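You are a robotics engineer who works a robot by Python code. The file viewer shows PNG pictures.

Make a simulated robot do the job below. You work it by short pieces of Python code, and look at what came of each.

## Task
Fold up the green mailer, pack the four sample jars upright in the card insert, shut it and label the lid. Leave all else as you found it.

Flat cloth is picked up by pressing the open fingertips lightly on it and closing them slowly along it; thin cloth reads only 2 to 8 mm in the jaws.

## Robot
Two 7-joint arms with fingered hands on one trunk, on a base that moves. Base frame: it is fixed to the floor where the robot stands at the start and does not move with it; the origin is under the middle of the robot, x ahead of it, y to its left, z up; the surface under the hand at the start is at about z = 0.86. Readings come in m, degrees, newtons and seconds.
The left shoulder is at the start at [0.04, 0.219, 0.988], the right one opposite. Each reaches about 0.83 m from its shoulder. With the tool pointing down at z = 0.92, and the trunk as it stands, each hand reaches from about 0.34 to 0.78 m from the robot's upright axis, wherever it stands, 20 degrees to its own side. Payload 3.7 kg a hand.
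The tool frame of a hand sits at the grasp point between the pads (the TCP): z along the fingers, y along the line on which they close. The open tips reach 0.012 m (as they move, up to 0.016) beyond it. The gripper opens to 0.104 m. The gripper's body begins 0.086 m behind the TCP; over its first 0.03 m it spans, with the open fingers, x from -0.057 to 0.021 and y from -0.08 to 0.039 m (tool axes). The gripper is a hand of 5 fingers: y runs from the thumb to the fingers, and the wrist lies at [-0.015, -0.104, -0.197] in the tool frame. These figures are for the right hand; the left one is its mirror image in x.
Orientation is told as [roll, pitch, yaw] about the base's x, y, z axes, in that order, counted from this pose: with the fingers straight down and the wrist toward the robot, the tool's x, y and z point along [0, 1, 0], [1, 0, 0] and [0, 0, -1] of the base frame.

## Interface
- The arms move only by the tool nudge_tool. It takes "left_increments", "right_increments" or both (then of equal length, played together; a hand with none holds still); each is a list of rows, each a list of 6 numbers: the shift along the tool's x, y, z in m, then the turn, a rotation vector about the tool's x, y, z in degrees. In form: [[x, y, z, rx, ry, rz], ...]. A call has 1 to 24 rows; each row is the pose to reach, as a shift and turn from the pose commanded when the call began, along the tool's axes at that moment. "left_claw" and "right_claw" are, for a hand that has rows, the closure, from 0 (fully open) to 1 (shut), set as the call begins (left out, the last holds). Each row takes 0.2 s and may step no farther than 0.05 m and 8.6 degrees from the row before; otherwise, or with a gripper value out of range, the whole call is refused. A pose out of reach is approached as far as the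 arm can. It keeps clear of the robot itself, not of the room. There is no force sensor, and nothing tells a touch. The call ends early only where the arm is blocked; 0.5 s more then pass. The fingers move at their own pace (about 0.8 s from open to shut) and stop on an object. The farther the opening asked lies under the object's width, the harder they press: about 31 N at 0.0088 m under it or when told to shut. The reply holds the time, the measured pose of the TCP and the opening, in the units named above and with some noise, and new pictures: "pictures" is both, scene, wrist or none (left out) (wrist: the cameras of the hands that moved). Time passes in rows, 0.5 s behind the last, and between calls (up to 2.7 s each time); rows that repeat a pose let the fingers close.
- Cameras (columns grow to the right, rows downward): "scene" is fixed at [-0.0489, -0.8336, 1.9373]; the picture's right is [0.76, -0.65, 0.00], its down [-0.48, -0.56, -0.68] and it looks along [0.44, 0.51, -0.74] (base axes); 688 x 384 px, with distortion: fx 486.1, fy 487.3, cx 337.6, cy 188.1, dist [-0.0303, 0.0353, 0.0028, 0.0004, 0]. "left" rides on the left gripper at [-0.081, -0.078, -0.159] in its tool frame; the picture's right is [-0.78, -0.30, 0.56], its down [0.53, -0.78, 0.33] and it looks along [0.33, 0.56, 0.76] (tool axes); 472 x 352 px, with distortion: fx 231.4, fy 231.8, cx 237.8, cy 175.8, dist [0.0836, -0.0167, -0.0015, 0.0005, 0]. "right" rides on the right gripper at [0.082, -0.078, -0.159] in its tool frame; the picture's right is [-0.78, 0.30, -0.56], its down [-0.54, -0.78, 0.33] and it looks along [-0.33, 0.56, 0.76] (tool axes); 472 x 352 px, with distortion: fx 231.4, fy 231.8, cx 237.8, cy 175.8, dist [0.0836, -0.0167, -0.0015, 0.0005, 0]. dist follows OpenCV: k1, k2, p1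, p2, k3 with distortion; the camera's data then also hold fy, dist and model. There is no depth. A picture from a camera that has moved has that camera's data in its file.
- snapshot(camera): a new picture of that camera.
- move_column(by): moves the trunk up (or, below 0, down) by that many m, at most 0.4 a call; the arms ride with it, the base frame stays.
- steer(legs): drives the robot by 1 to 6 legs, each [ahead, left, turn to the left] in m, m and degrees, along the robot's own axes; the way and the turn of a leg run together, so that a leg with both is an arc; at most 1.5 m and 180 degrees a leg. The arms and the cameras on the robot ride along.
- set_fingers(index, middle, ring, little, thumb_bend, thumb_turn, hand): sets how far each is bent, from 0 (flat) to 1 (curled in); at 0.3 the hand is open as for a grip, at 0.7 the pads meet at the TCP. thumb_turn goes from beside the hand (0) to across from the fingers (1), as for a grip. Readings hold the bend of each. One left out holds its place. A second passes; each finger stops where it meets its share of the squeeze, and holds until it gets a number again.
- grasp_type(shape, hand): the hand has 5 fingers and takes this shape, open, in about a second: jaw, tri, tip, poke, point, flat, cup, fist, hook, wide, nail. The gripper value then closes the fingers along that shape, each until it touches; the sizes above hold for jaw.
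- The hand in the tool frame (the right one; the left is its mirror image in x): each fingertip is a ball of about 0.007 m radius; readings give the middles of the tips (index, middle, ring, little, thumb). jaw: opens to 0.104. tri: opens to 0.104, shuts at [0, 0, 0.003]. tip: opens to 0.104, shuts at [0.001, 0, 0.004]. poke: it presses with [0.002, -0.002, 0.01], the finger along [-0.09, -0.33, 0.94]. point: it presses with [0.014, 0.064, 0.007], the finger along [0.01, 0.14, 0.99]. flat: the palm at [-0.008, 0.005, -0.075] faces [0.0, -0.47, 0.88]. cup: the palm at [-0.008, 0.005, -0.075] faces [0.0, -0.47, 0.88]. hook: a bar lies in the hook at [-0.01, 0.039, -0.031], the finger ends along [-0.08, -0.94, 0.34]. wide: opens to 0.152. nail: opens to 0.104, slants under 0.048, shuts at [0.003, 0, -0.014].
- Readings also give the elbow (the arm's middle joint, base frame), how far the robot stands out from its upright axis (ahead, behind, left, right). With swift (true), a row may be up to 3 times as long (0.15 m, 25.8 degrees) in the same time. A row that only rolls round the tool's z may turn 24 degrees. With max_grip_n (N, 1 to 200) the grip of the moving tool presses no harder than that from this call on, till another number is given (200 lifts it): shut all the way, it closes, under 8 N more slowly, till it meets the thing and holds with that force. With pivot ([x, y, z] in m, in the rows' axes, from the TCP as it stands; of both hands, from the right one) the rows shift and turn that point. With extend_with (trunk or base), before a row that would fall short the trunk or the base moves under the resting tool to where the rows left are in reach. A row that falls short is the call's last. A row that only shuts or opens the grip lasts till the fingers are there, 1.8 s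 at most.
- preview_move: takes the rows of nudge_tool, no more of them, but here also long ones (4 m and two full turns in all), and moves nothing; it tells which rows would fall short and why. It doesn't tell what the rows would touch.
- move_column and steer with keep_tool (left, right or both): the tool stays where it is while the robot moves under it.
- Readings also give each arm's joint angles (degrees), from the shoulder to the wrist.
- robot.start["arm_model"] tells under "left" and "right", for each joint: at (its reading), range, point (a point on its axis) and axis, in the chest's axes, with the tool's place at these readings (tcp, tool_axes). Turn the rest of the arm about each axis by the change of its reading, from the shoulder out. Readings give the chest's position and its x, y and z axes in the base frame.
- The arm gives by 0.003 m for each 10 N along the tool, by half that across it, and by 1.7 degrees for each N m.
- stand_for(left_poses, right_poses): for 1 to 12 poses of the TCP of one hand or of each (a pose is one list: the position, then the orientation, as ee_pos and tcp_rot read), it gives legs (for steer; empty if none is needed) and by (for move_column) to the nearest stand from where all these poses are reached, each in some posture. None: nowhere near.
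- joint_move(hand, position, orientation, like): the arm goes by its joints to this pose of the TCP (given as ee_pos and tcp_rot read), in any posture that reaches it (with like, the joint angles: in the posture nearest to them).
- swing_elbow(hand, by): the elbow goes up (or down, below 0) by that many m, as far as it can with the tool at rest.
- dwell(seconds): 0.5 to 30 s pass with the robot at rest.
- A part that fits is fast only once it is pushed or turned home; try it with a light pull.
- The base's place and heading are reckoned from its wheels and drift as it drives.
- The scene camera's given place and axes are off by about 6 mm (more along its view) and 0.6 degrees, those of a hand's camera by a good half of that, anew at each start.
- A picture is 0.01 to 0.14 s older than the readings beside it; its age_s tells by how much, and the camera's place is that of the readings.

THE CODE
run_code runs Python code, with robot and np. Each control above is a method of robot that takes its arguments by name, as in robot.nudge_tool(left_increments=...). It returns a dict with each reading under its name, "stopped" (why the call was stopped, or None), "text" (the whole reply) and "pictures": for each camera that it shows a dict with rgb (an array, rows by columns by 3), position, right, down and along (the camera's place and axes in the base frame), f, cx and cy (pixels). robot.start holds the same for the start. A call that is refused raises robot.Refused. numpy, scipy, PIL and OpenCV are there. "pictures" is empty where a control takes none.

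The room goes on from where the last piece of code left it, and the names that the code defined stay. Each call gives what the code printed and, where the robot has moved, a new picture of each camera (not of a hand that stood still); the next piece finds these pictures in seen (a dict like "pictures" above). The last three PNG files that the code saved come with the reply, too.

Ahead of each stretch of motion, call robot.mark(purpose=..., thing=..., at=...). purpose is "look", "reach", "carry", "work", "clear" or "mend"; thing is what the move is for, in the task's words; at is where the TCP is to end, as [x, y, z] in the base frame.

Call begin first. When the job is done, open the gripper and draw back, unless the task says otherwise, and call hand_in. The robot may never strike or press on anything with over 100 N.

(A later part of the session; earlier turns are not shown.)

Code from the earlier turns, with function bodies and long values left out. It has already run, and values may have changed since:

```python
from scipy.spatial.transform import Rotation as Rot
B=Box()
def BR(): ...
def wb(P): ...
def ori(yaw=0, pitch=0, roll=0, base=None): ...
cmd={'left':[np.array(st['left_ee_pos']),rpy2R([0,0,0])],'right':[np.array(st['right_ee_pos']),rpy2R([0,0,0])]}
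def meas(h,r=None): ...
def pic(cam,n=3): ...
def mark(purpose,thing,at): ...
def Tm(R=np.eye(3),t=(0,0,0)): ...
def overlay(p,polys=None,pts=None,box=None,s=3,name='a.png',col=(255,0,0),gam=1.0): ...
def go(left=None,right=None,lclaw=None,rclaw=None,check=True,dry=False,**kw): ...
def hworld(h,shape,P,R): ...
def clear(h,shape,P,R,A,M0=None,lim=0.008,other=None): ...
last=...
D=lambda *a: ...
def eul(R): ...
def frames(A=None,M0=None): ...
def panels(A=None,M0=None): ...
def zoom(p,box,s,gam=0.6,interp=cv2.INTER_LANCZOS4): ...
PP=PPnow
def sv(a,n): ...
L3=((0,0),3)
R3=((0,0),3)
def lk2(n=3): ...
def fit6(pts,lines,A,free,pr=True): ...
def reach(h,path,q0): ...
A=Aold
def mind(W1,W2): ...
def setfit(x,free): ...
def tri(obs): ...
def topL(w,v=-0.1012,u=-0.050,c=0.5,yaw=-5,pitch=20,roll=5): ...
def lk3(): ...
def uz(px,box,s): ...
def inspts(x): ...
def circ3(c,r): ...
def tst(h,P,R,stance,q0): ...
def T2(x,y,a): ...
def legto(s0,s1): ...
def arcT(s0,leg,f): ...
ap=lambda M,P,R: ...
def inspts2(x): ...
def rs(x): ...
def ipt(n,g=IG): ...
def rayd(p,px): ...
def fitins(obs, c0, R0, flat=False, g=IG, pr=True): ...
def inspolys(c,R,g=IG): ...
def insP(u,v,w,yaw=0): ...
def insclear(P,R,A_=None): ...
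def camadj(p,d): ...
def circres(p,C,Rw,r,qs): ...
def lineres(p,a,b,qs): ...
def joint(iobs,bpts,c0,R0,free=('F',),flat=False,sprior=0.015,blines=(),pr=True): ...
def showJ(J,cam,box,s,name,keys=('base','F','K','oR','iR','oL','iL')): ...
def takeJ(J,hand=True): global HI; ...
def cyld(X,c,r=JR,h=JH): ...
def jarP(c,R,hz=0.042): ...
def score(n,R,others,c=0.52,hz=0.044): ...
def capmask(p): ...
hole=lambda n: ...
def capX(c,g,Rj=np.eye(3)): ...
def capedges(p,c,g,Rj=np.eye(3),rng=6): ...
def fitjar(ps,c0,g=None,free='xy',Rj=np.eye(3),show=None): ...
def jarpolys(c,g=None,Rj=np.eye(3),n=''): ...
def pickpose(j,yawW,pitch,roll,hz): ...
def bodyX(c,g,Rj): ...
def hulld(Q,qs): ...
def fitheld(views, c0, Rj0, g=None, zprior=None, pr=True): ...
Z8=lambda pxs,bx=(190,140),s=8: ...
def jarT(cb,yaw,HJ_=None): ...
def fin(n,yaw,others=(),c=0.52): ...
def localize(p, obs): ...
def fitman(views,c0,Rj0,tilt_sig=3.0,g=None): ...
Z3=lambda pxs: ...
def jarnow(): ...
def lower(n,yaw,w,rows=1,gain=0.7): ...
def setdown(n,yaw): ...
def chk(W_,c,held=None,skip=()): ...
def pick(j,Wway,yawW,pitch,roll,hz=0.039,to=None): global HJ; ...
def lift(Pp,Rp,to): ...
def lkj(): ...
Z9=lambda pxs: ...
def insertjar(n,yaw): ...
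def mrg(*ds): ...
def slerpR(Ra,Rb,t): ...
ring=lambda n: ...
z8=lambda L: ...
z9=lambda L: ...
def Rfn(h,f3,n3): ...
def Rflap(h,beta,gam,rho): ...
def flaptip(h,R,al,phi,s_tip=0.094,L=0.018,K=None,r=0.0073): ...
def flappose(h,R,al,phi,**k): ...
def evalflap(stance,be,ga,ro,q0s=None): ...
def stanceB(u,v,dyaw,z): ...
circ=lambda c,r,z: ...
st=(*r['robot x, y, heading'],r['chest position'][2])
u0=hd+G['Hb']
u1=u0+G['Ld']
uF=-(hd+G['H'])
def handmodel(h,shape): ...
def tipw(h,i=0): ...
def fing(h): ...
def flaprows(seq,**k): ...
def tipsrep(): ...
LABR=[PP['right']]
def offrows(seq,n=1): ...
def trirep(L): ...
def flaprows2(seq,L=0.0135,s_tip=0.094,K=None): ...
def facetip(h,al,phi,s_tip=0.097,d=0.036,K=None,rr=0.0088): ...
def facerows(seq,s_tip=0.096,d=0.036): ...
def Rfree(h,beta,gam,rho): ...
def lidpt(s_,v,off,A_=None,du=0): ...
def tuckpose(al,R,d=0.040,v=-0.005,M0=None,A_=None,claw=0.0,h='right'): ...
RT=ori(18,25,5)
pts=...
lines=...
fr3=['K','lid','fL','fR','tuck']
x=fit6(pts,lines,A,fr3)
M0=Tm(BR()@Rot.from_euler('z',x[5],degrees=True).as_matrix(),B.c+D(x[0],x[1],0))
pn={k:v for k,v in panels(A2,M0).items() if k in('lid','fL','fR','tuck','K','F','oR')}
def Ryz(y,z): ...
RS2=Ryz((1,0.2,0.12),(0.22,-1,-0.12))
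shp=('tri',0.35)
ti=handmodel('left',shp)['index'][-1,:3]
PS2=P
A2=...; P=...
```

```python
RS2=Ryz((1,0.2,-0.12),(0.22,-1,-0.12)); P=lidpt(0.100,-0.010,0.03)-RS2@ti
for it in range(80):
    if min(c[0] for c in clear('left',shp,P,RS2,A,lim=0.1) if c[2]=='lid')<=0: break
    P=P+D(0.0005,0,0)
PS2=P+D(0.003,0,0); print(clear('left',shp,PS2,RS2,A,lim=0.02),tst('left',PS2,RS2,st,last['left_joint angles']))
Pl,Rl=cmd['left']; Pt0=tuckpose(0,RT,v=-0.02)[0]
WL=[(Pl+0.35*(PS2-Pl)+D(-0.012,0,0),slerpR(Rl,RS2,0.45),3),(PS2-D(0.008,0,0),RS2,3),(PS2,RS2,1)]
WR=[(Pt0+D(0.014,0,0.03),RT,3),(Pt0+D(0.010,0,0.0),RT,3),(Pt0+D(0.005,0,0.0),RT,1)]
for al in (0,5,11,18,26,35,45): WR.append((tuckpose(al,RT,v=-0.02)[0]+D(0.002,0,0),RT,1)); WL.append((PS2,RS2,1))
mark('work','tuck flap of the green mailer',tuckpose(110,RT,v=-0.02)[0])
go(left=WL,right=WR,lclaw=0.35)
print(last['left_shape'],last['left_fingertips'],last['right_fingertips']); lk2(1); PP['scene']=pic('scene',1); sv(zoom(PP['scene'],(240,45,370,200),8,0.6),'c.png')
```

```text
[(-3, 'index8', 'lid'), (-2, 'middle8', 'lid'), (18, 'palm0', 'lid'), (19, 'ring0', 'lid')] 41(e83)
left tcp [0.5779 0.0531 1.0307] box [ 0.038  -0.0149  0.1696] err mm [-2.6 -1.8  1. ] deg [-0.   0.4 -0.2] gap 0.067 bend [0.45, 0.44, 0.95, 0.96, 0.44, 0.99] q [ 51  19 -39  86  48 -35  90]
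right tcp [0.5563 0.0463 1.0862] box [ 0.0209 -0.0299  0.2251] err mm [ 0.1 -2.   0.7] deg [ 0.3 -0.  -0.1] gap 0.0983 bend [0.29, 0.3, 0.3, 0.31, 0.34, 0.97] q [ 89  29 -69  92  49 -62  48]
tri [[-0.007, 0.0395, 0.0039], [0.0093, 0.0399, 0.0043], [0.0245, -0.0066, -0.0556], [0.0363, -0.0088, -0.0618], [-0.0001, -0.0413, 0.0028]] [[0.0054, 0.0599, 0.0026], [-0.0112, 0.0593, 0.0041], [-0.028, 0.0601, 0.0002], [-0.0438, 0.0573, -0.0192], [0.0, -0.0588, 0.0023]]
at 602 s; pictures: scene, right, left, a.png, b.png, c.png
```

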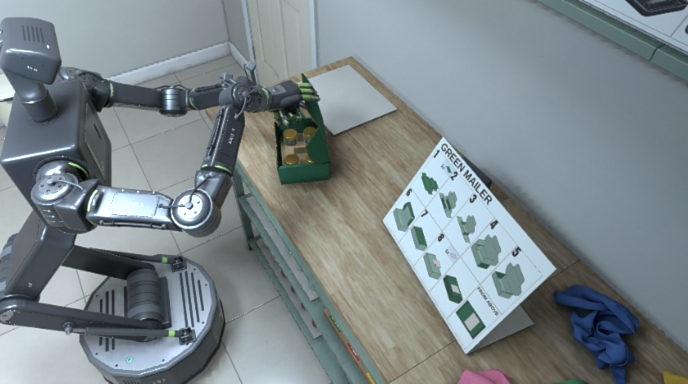

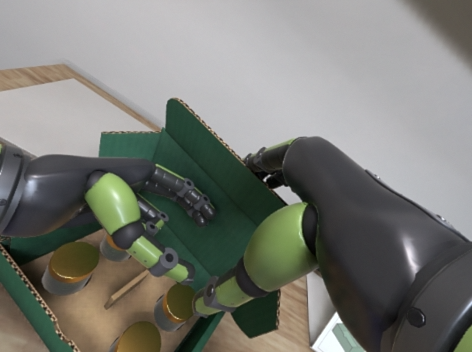

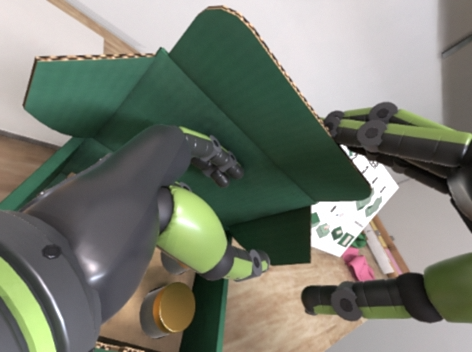

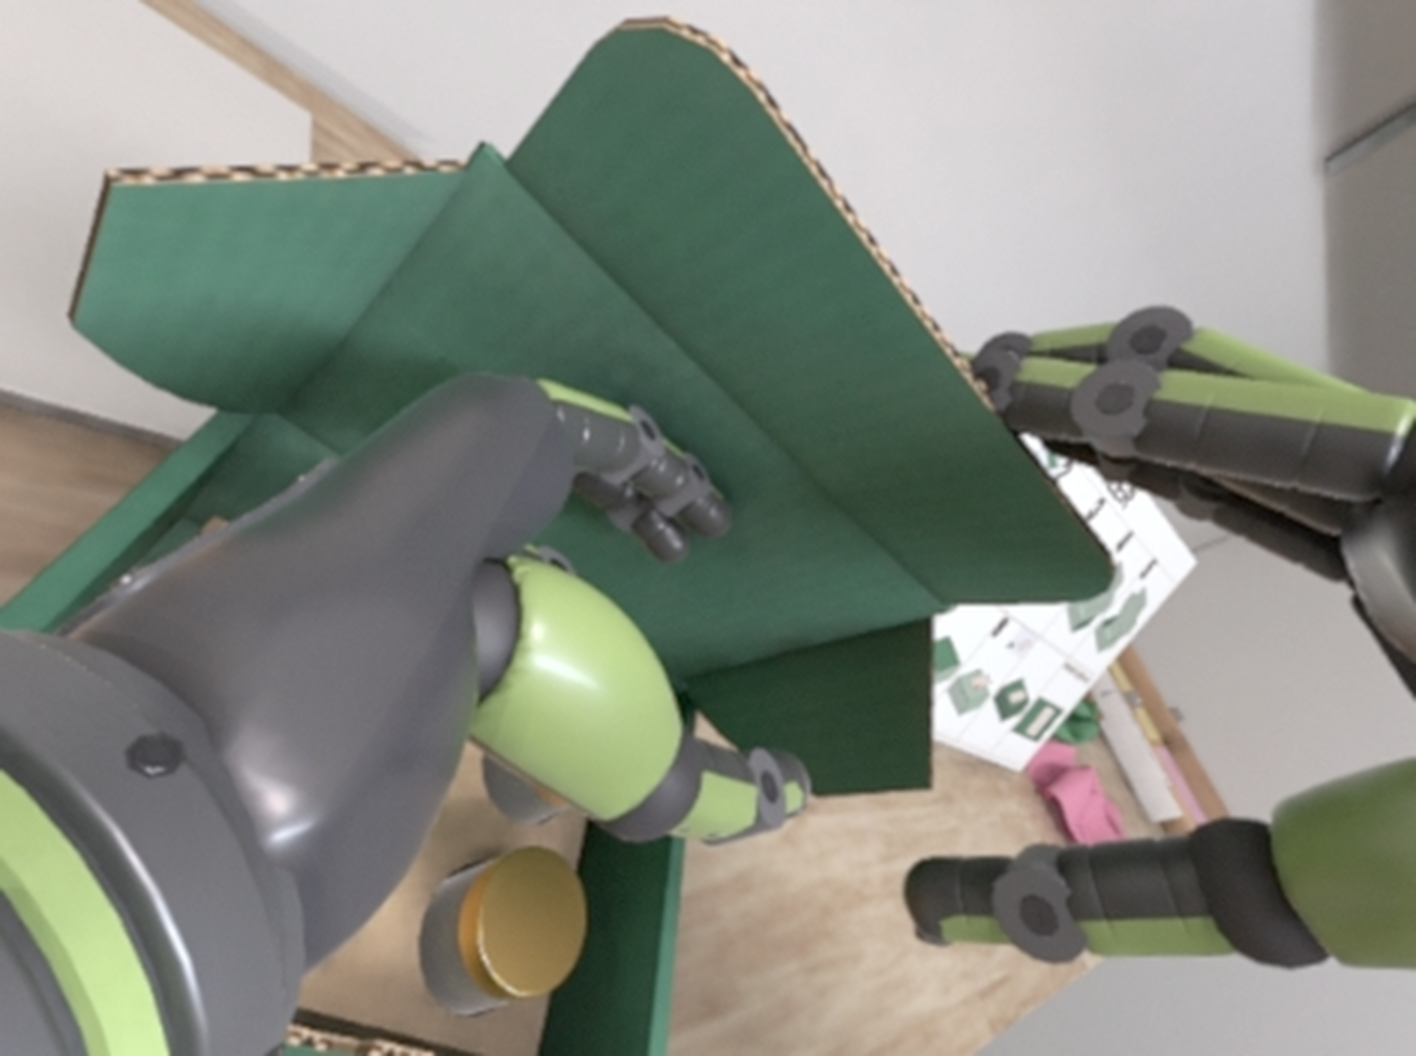

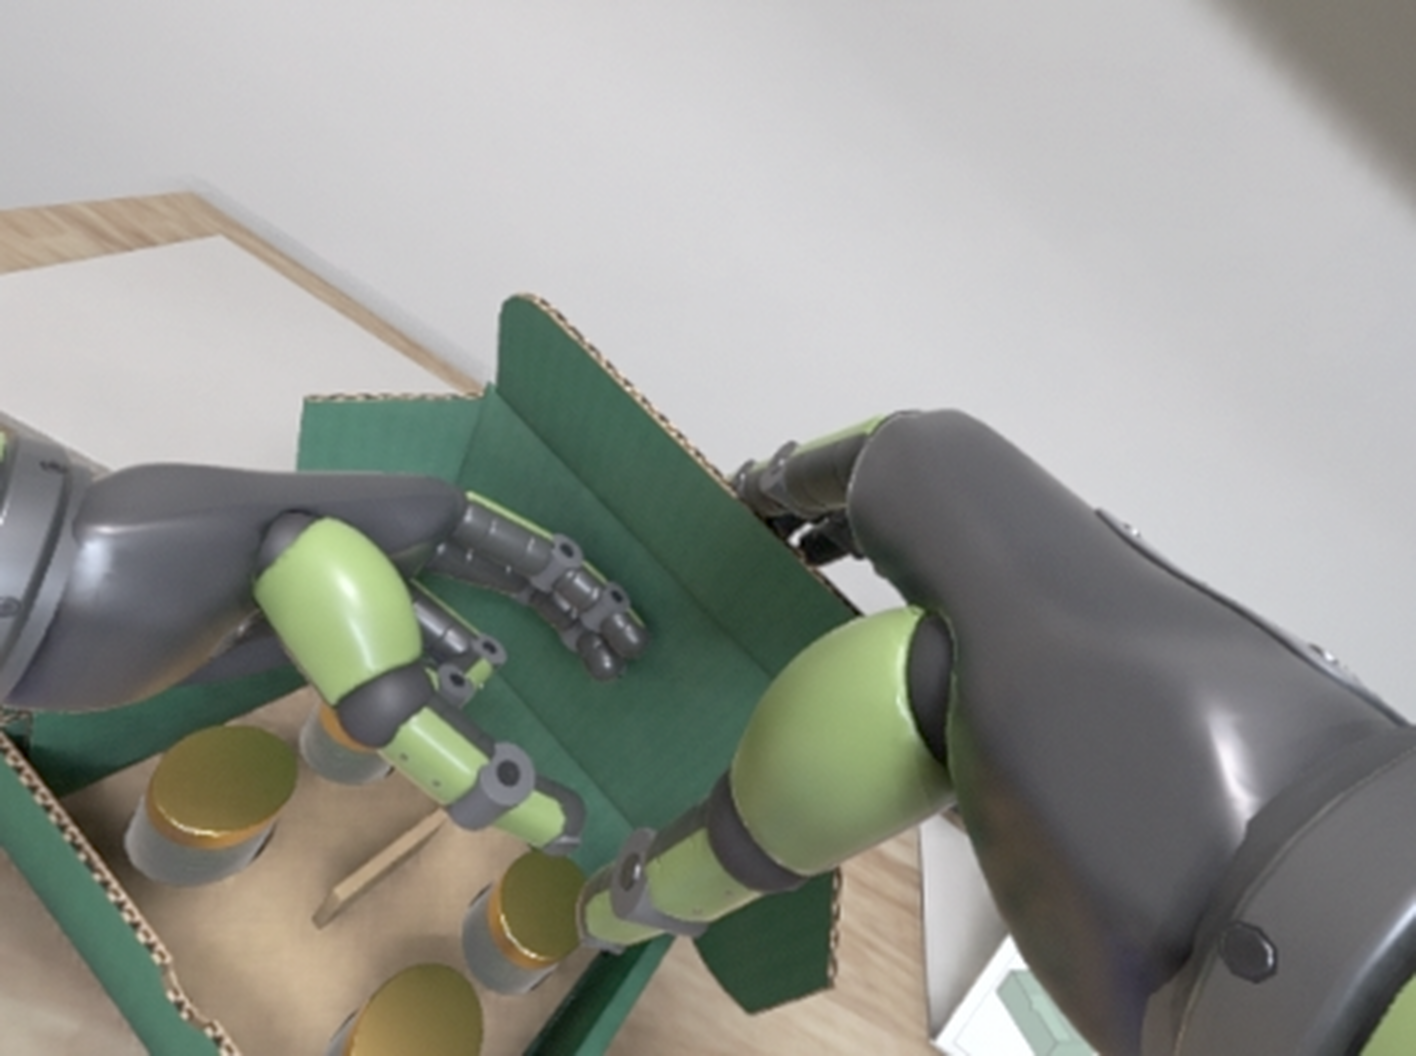

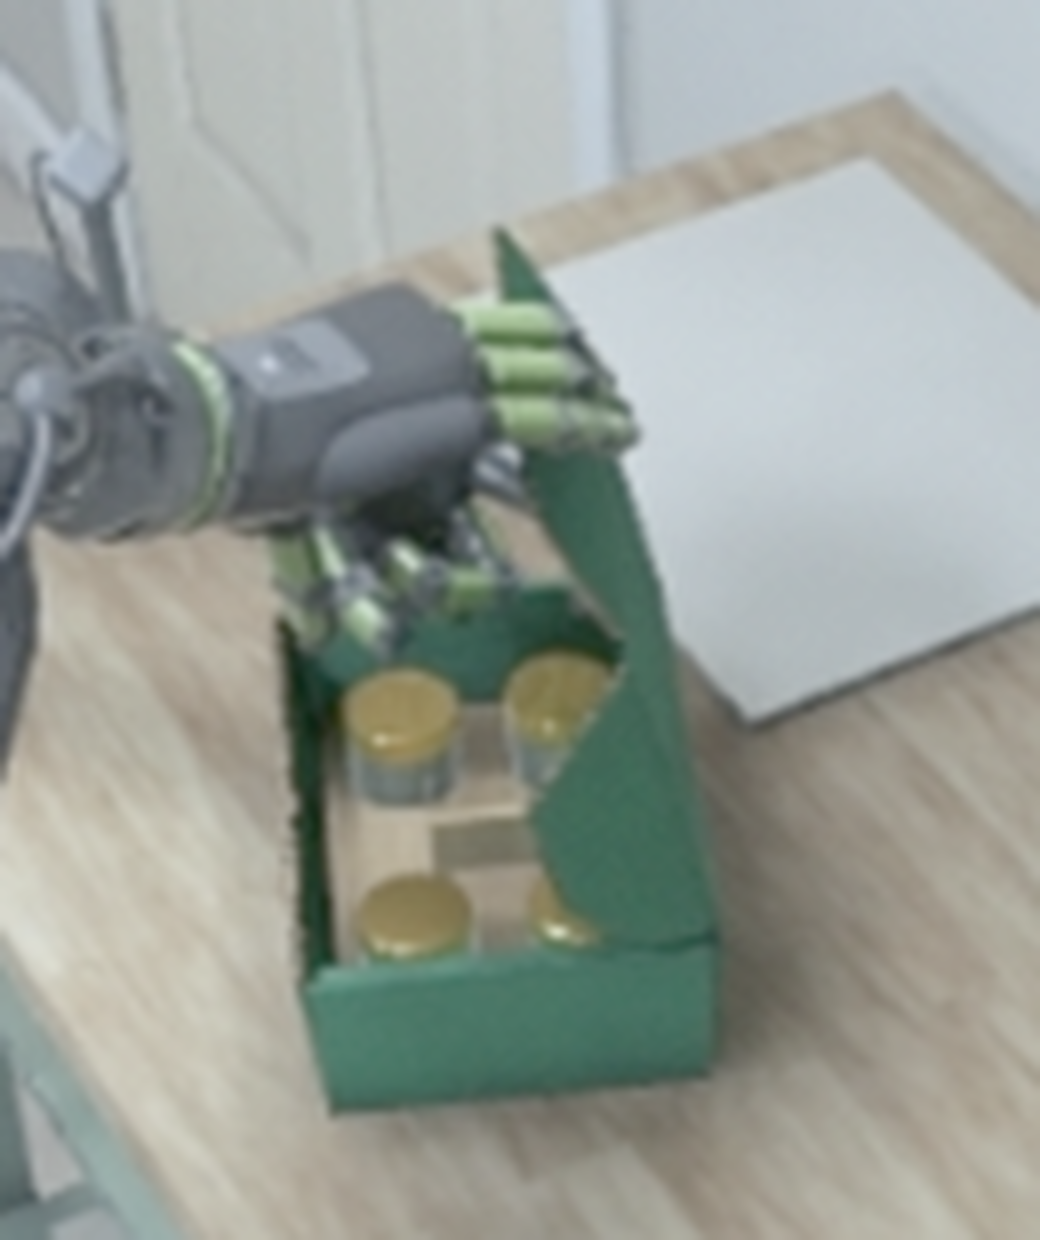

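```python
lk2(3); PP['scene']=pic('scene',3); S8=((240,45),8)
B.c=B.c+D(0.022,0,0); B.yaw-=10; A.update(K=89,lid=15,tuck=25)
pts=[('left','lid',u1,0.0965,0,(484,143),L3),('left','lid',u1,-0.0965,0,(950,607),L3),('left','fL',u0+0.1125,0.156,-0.0015,(108,177),L3),('left','fL',u0+0.059,0.156,-0.0015,(71,320),L3),('left','fR',u0+0.1125,-0.156,0,(931,787),L3),('left','lid',u0,0.0965,0,(290,412),L3),('left','lid',u0,-0.0965,0,(668,680),L3),
('right','lid',u1,0.0965,0,(491,383),R3),('right','fL',u0+0.1125,0.156,-0.0015,(304,399),R3),('right','fR',u0+0.1125,-0.156,-0.0015,(833,984),R3),('right','fR',u0+0.059,-0.156,-0.0015,(752,1013),R3),
('scene','base',-0.0715,-0.1092,-0.003,(332-4,1112+6),S8),('scene','base',0.0715,-0.1092,-0.003,(712-4,1075+6),S8)]
lines=[('left','tuck',(u1+0.06,-0.07,-0.0015),(u1+0.06,0.07,-0.0015),[(745,72),(850,213),(960,358)],L3),('right','tuck',(u1+0.06,-0.07,-0.0015),(u1+0.06,0.07,-0.0015),[(560,320),(650,408),(725,480),(850,603)],R3),('right','F',(uF,-0.1,-0.0015),(uF,0.1,-0.0015),[(50,803),(135,930),(222,1042)],R3)]
x=fit6(pts,lines,A,fr3)
A2={**A,**dict(zip(fr3,x[6:]))}; M0=Tm(BR()@Rot.from_euler('z',x[5],degrees=True).as_matrix(),B.c+D(x[0],x[1],0))
pn={k:v for k,v in panels(A2,M0).items() if k in('lid','fL','fR','tuck','K','F','oR')}
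overlay(PP['scene'],pn,box=(240,45,370,200),s=8,name='c.png',gam=0.7); overlay(PP['left'],pn,s=3,name='a.png',gam=0.7); overlay(PP['right'],pn,s=3,name='b.png',gam=0.7)
```

```text
d(uvw) [9.3 9.2 5.4] rot [-0.05  0.28  0.16] {'K': np.float64(81.3), 'lid': np.float64(22.9), 'fL': np.float64(52.0), 'fR': np.float64(53.6), 'tuck': np.float64(15.2)} [0.4 0.8 0.8 2.1 0.9 2.2 5.5 1.1 2.  0.9 0.7 0.2 0.5] [ 1.1  1.7  1.9 -1.3 -1.1 -0.6 -0.7  0.6 -0.7  0.1]
at 602 s; pictures: c.png, a.png, b.png
```

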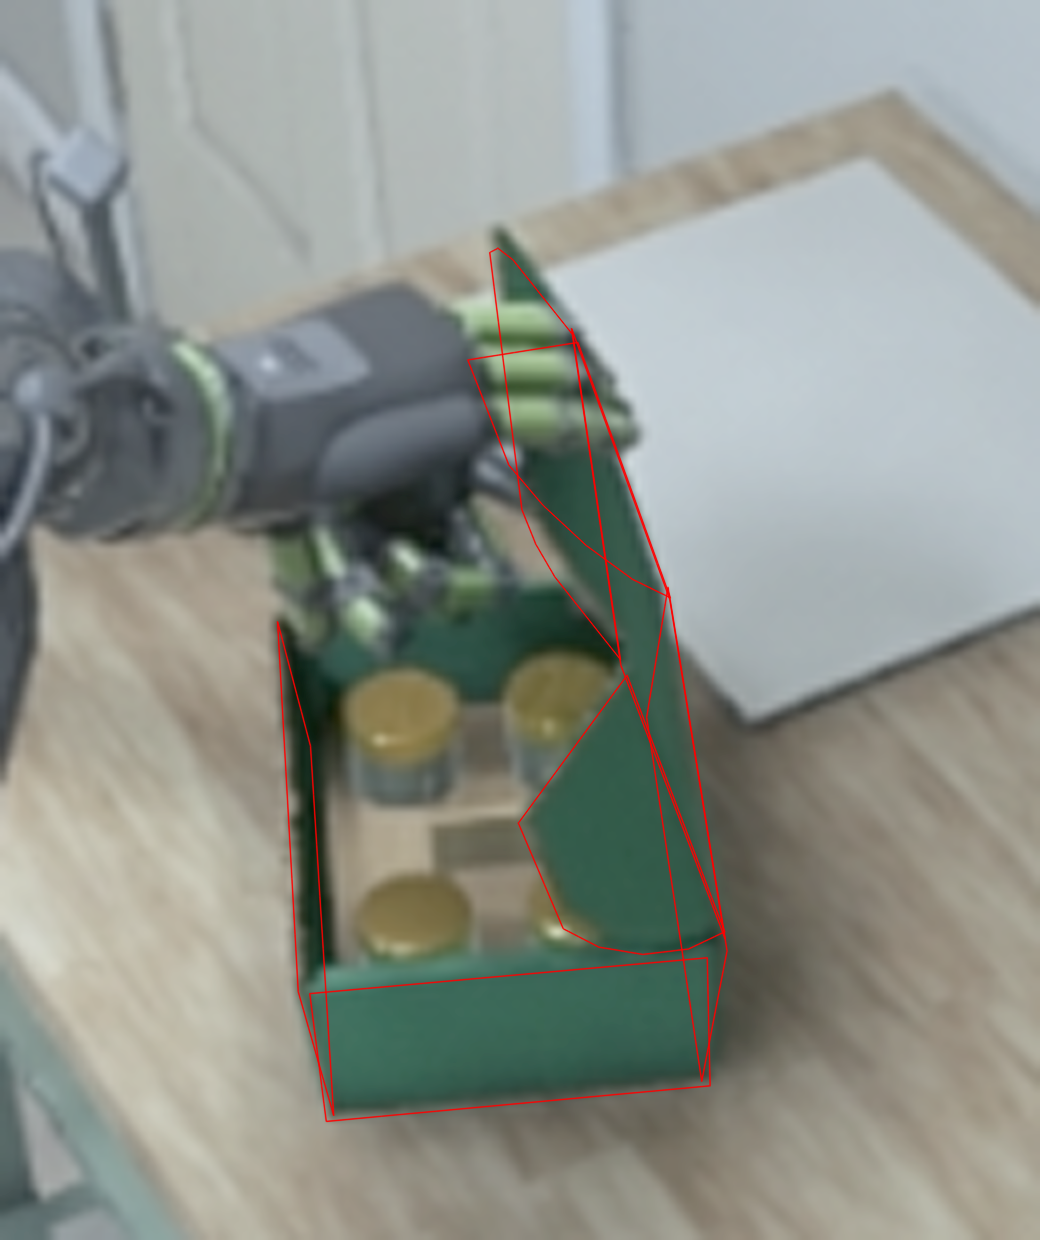

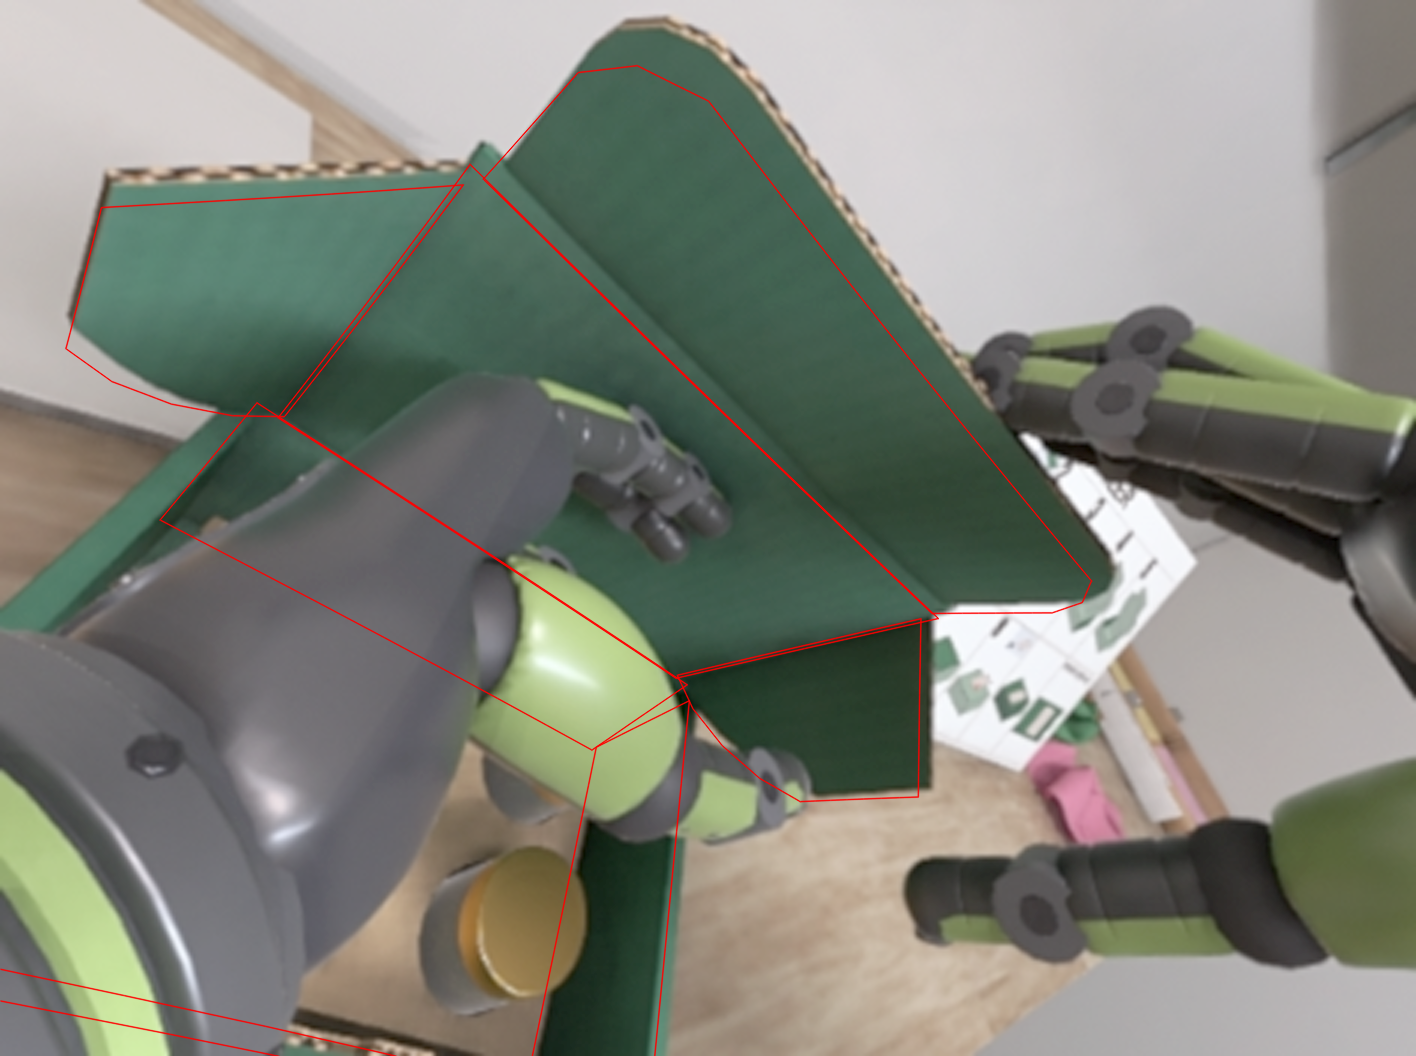

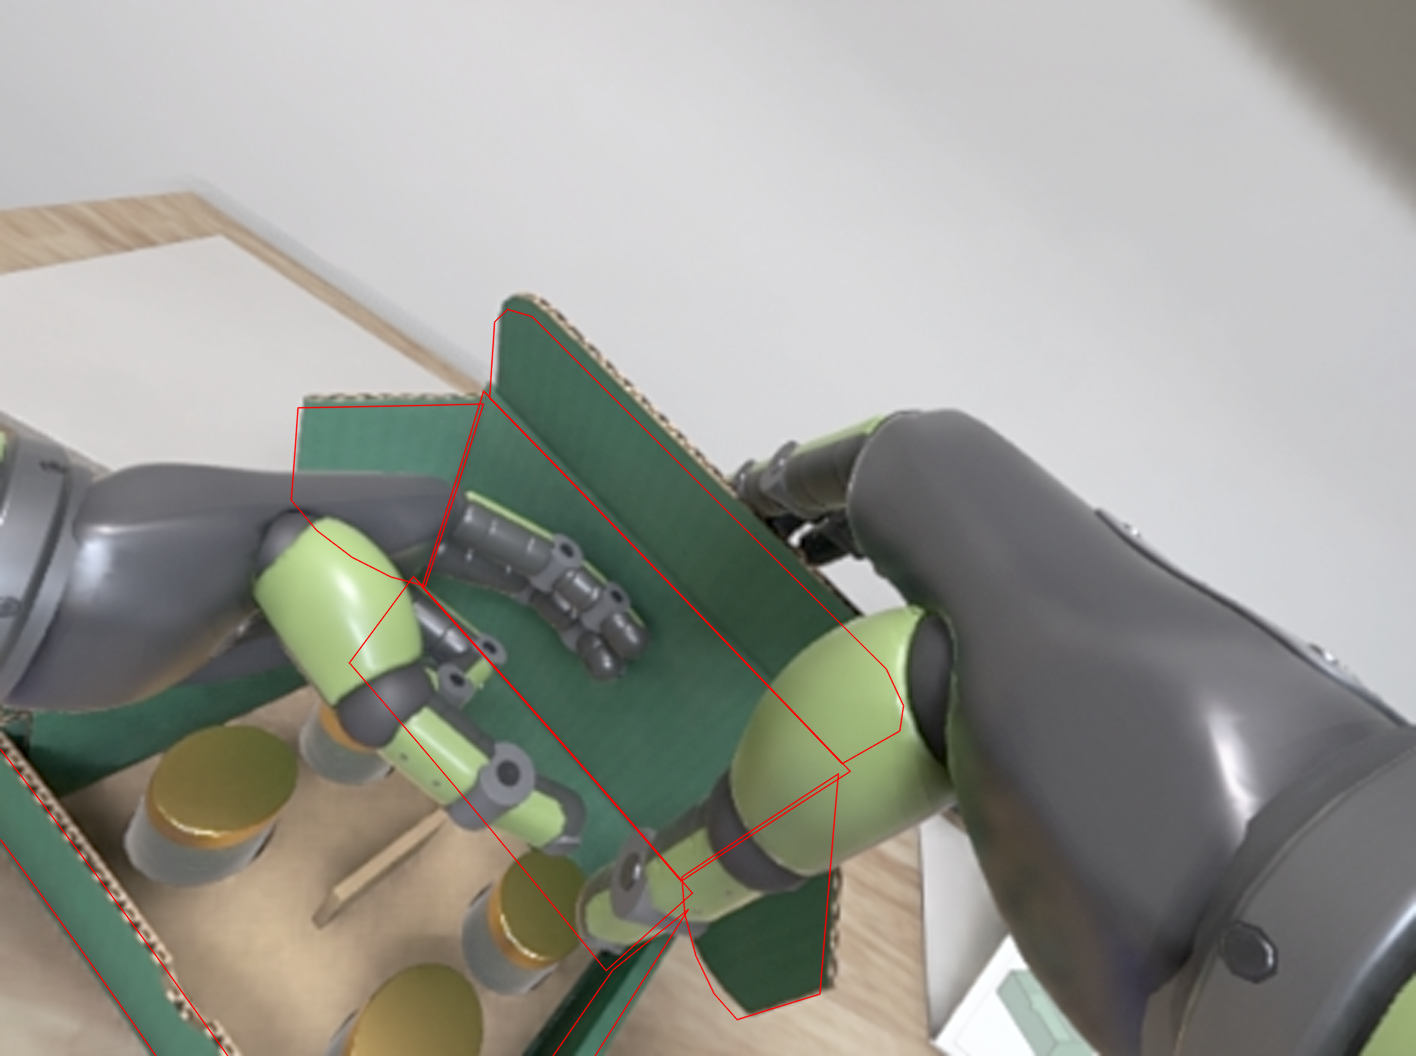

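```python
setfit(x,fr3); A.update(K=83,lid=21)
Mz=lambda:Tm(BR(),B.c+[0,0,0.0045])
for h,s_ in (('left',shp),('right',0.0)): print(h,clear(h,s_,*meas(h),A,M0=Mz(),lim=0.012))
Mt=np.linalg.inv(frames(A,Mz())['tuck']); Ml=np.linalg.inv(frames(A,Mz())['lid'])
for i in range(3): print('R',np.round((Mt@np.r_[tipw('right',i),1])[:3]-[u1,0,0],4))
for i in range(2): print('L',np.round((Ml@np.r_[tipw('left',i),1])[:3]-[u0,0,0],4))
print(eul(cmd['right'][1]))
WR=[];WL=[]; Pl,Rl=cmd['left']; eR=meas('right')[0]-cmd['right'][0]
als=[19,24,30,37,45,54,63,72,81,90,99,108]
for i,al in enumerate(als):
    f=(i+1)/len(als); R=ori(28-18*min(1,1.6*f),25+12*f,5-5*min(1,1.6*f)); P,_=tuckpose(al,R,d=0.043-0.008*f,v=-0.016,M0=Mz()); P=P-eR+(frames({**A,'tuck':al})['tuck'][:3,2])*0.001
    g=np.clip((al-60)/48,0,1); PL_=Pl+D(-0.002*g,0,-0.022*g)
    WR.append((P,R,1)); WL.append((PL_,Rl,1)); A2={**A,'tuck':al}
    print(al,np.round(wb(P+R@handmodel('right',0.0)['middle'][-1,:3]),3),clear('right',0.0,P+eR,R,A2,M0=Mz(),lim=0.004)[:3],clear('left',shp,PL_,Rl,A2,M0=Mz(),lim=0.012)[:4], round(float(mind(hworld('right',0.0,P,R),hworld('left',shp,PL_,Rl))),3))
print(np.round(wb(cmd['right'][0]+RT@handmodel('right',0.0)['middle'][-1,:3]),3),reach('right',[w[:2] for w in WR],last['right_joint angles']))
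```

```text
B [0.5821 0.0757 0.8611] -33.6
left [(-3, 'index11', 'lid'), (3, 'middle11', 'lid')]
right [(6, 'index6', 'tuck')]
R [ 0.04   -0.0078 -0.0182]
R [ 0.0333 -0.0219 -0.024 ]
R [ 0.0316 -0.0372 -0.0321]
L [ 0.1048 -0.01    0.0048]
L [ 0.0896 -0.0092  0.0107]
[28.3 25.   5. ]
19 [ 0.034 -0.014  0.248] [(-1, 'index11', 'tuck')] [(-5, 'index11', 'lid'), (1, 'middle11', 'lid')] 0.035
24 [ 0.029 -0.014  0.245] [(-1, 'index11', 'tuck'), (4, 'middle11', 'tuck')] [(-5, 'index11', 'lid'), (1, 'middle11', 'lid')] 0.034
30 [ 0.025 -0.014  0.242] [(-1, 'index11', 'tuck'), (3, 'middle11', 'tuck')] [(-5, 'index11', 'lid'), (1, 'middle11', 'lid')] 0.035
37 [ 0.021 -0.014  0.238] [(-1, 'index11', 'tuck'), (2, 'middle11', 'tuck')] [(-5, 'index11', 'lid'), (1, 'middle11', 'lid')] 0.036
45 [ 0.016 -0.014  0.233] [(-1, 'index11', 'tuck'), (1, 'middle11', 'tuck')] [(-5, 'index11', 'lid'), (1, 'middle11', 'lid')] 0.038
54 [ 0.013 -0.014  0.228] [(0, 'index11', 'tuck'), (1, 'middle11', 'tuck')] [(-5, 'index11', 'lid'), (1, 'middle11', 'lid')] 0.04
63 [ 0.01  -0.014  0.222] [(-1, 'index11', 'tuck'), (0, 'middle11', 'tuck'), (3, 'ring11', 'tuck')] [(-5, 'index11', 'lid'), (2, 'middle11', 'lid')] 0.042
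72 [ 0.008 -0.014  0.215] [(-1, 'index11', 'tuck'), (-1, 'middle11', 'tuck'), (2, 'ring11', 'tuck')] [(-3, 'index11', 'lid'), (3, 'middle11', 'lid')] 0.042
81 [ 0.008 -0.014  0.209] [(-1, 'index11', 'tuck'), (-1, 'middle11', 'tuck'), (2, 'ring11', 'tuck')] [(-2, 'index11', 'lid'), (4, 'middle11', 'lid'), (9, 'palm1', 'tuck')] 0.041
90 [ 0.008 -0.014  0.204] [(0, 'middle11', 'tuck'), (1, 'index11', 'tuck'), (2, 'ring11', 'tuck')] [(-1, 'index11', 'lid'), (4, 'palm1', 'tuck'), (6, 'middle11', 'lid')] 0.041
99 [ 0.009 -0.014  0.199] [(0, 'middle11', 'tuck'), (1, 'index11', 'tuck'), (2, 'ring11', 'tuck')] [(-1, 'palm1', 'tuck'), (1, 'index11', 'lid'), (7, 'middle11', 'lid')] 0.041
108 [ 0.011 -0.014  0.194] [(0, 'middle11', 'tuck'), (2, 'index11', 'tuck'), (2, 'ring11', 'tuck')] [(-4, 'palm1', 'tuck'), (2, 'index11', 'lid'), (8, 'middle11', 'lid')] 0.039
[ 0.049 -0.019  0.244] ('49 46 43 40 37 34 31 29 29 28 28 29', array([ 80,  18, -78, 102,  10, -86,  77]))
at 602 s; pictures: none, as the robot has not moved
```

```python
A.update(K=83,lid=19.7,tuck=11)
def tuckrows(als,f0,f1,corr0):
    out=[]
    for i,al in enumerate(als):
        f=np.clip((al-11)/97,0,1); R=ori(28-18*min(1,1.6*f),25+12*f,5-5*min(1,1.6*f)); P,_=tuckpose(al,R,d=0.042-0.008*min(1,2*f),v=-0.018,M0=Mz()); out.append((P-eR,R))
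    return out
r0=tuckrows([11],0,0,0)[0]; corr=cmd['right'][0]-r0[0]; print(np.round(BR().T@corr,4))
als=[15,19,24,29,35,41,48,55]; rr_=tuckrows(als,0,0,0)
WR=[(P+corr*max(0,1-(i+1)/5),R,1) for i,(P,R) in enumerate(rr_)]
print([np.round(wb(P+R@handmodel('right',0.0)['index'][-1,:3]),3).tolist() for P,R,_ in [(*cmd['right'],1)]+WR])
go(right=WR)
lk2(1); PP['scene']=pic('scene',1); sv(zoom(PP['scene'],(240,45,370,200),8,0.6),'c.png')
```

```text
[ 0.0023 -0.0036 -0.0072]
[[0.04, -0.005, 0.245], [0.036, -0.004, 0.245], [0.033, -0.003, 0.245], [0.029, -0.002, 0.245], [0.026, -0.001, 0.244], [0.022, -0.0, 0.242], [0.019, -0.0, 0.238], [0.017, 0.0, 0.233], [0.015, 0.0, 0.229]]
right tcp [0.5398 0.0767 1.0692] box [-0.0358 -0.0225  0.2081] err mm [-1.2 -3.1  4.5] deg [ 0.5 -0.4 -0.6] gap 0.0955 bend [0.32, 0.3, 0.3, 0.31, 0.34, 0.97] q [ 89  23 -75 102  27 -81  72]
at 607 s; pictures: scene, right, a.png, b.png, c.png
```

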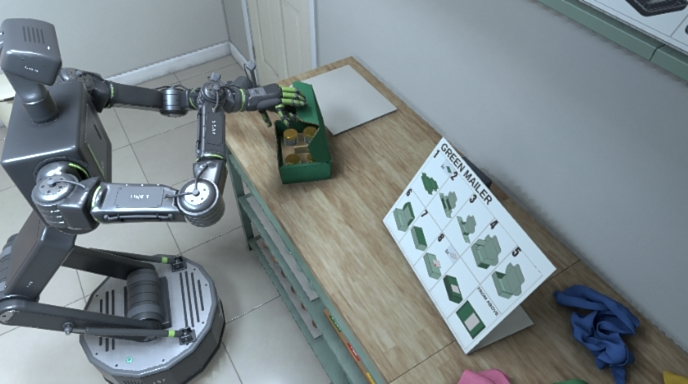

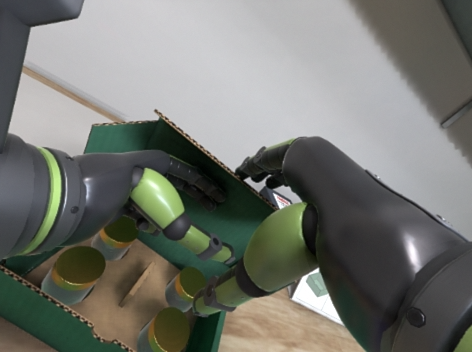

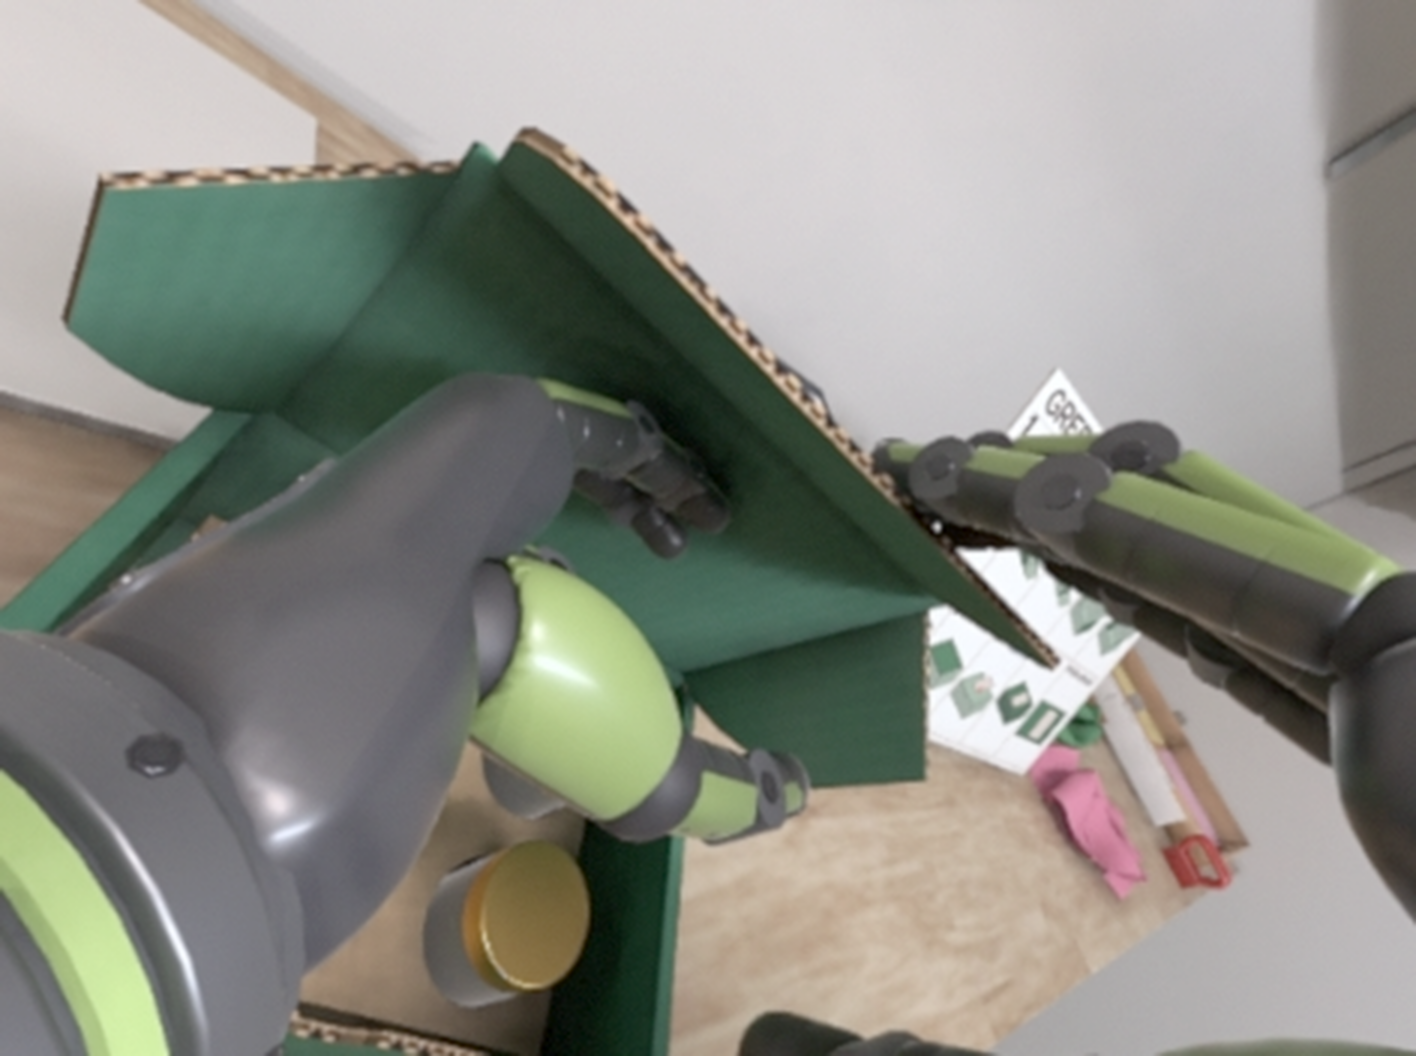

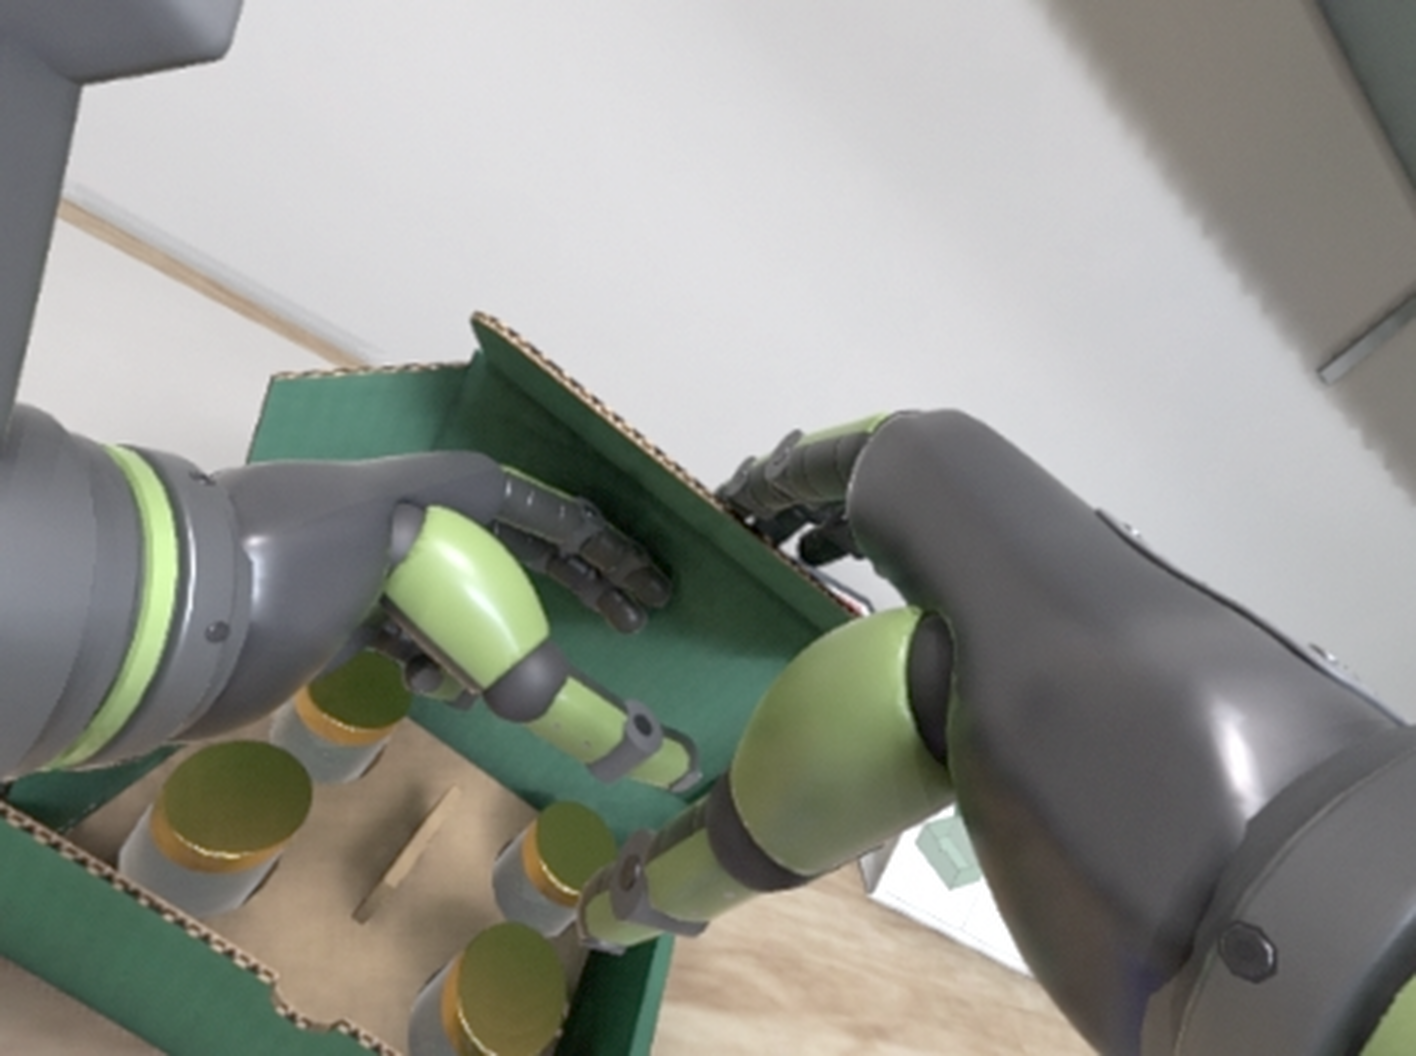

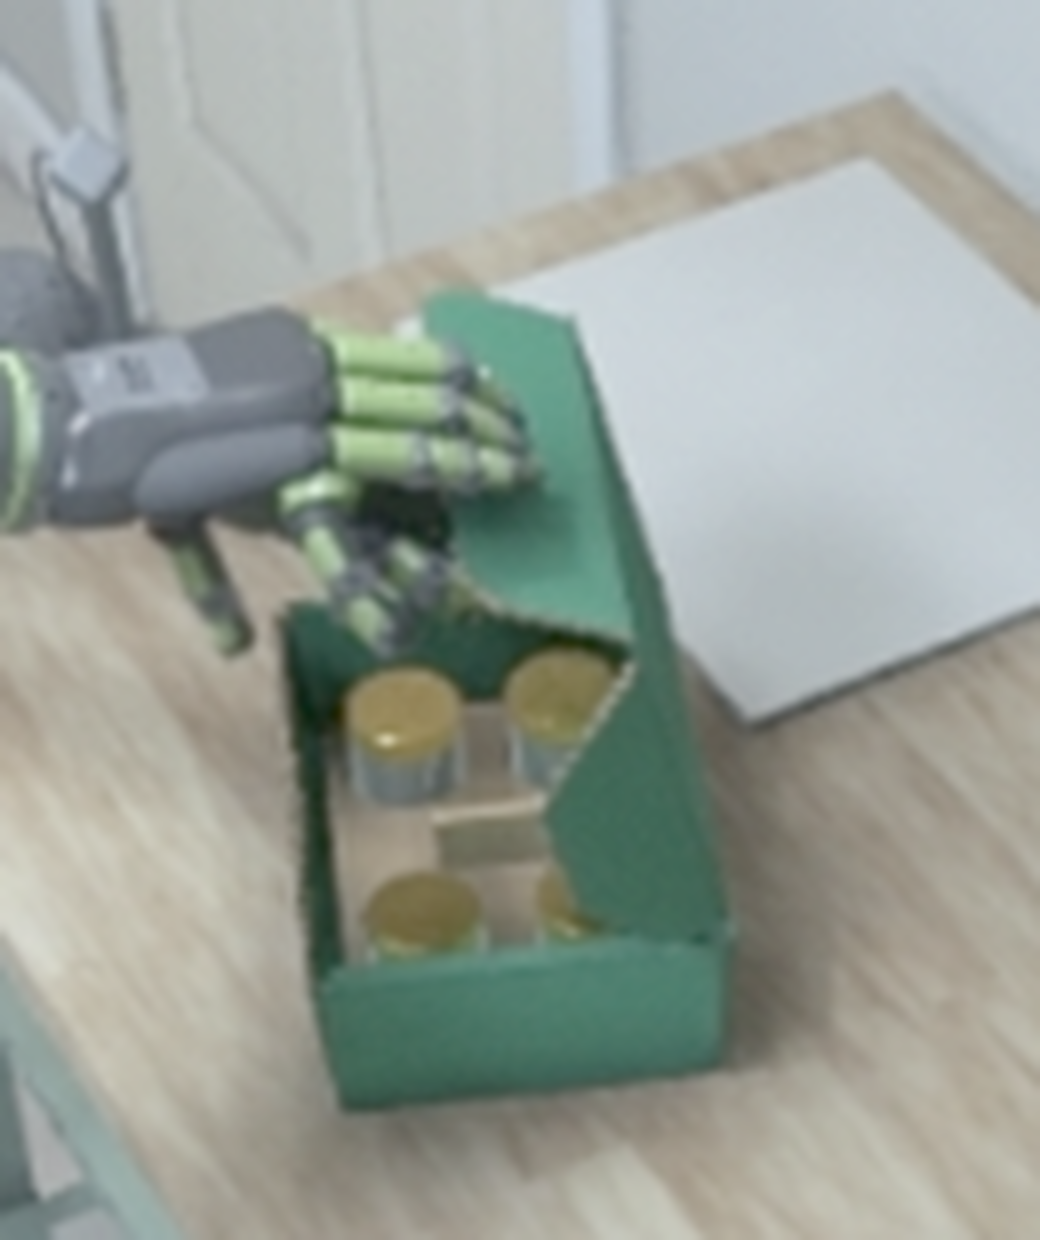

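```python
A.update(tuck=48)
pts=[('left','lid',u1,0.0965,0,(477,143),L3),('left','lid',u1,-0.0965,0,(945,600),L3),('left','fL',u0+0.1125,0.156,-0.0015,(102,180),L3),('left','fL',u0+0.059,0.156,-0.0015,(66,323),L3),('left','fR',u0+0.1125,-0.156,0,(925,779),L3),('left','lid',u0,0.0965,0,(290,412),L3),('left','lid',u0,-0.0965,0,(668,672),L3),
('right','fL',u0+0.1125,0.156,-0.0015,(273,377),R3),('right','lid',u1,0.0965,0,(475,351),R3),('right','F',uF,0.011,-0.0015,(272,975),R3),('right','F',uF,-0.011,-0.0015,(345,1025),R3),
('scene','base',-0.0715,-0.1092,-0.003,(342-4,1109+6),S8),('scene','base',0.0715,-0.1092,-0.003,(722-4,1067+6),S8)]
lines=[('left','tuck',(u1+0.06,-0.07,-0.0015),(u1+0.06,0.07,-0.0015),[(620,210),(740,328),(860,455)],L3),('right','tuck',(u1+0.06,-0.07,-0.0015),(u1+0.06,0.07,-0.0015),[(520,345),(620,425),(700,487),(840,600)],R3)]
x=fit6(pts,lines,A,['K','lid','tuck','F']); setfit(x,['K','lid','tuck','F']); zo=x[2]
Mz=lambda:Tm(BR(),B.c+[0,0,zo])
for h,s_ in (('left',shp),('right',0.0)): print(h,clear(h,s_,*meas(h),A,M0=Mz(),lim=0.012))
Mt=np.linalg.inv(frames(A,Mz())['tuck'])
for i in range(3): print('R',np.round((Mt@np.r_[tipw('right',i),1])[:3]-[u1,0,0],4))
print(eul(cmd['right'][1]))
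```

```text
d(uvw) [2.6 3.2 4.4] rot [-0.28  2.36  0.81] {'K': np.float64(83.9), 'lid': np.float64(21.8), 'tuck': np.float64(45.2), 'F': np.float64(81.3)} [0.9 0.8 1.4 2.2 0.3 3.6 3.9 2.3 1.3 0.8 1.9 0.7 1.1] [ 0.2  2.1  1.7 -1.9 -1.7 -1.  -0.9]
B [0.586  0.0769 0.8611] -32.8
left [(-4, 'index11', 'lid'), (3, 'middle11', 'lid')]
right [(3, 'index11', 'tuck'), (5, 'middle11', 'tuck'), (8, 'ring11', 'tuck')]
R [ 0.042  -0.0073 -0.0137]
R [ 0.0367 -0.0237 -0.0157]
R [ 0.0358 -0.0404 -0.02  ]
[14.1 30.4  1.4]
at 607 s; pictures: none, as the robot has not moved
```

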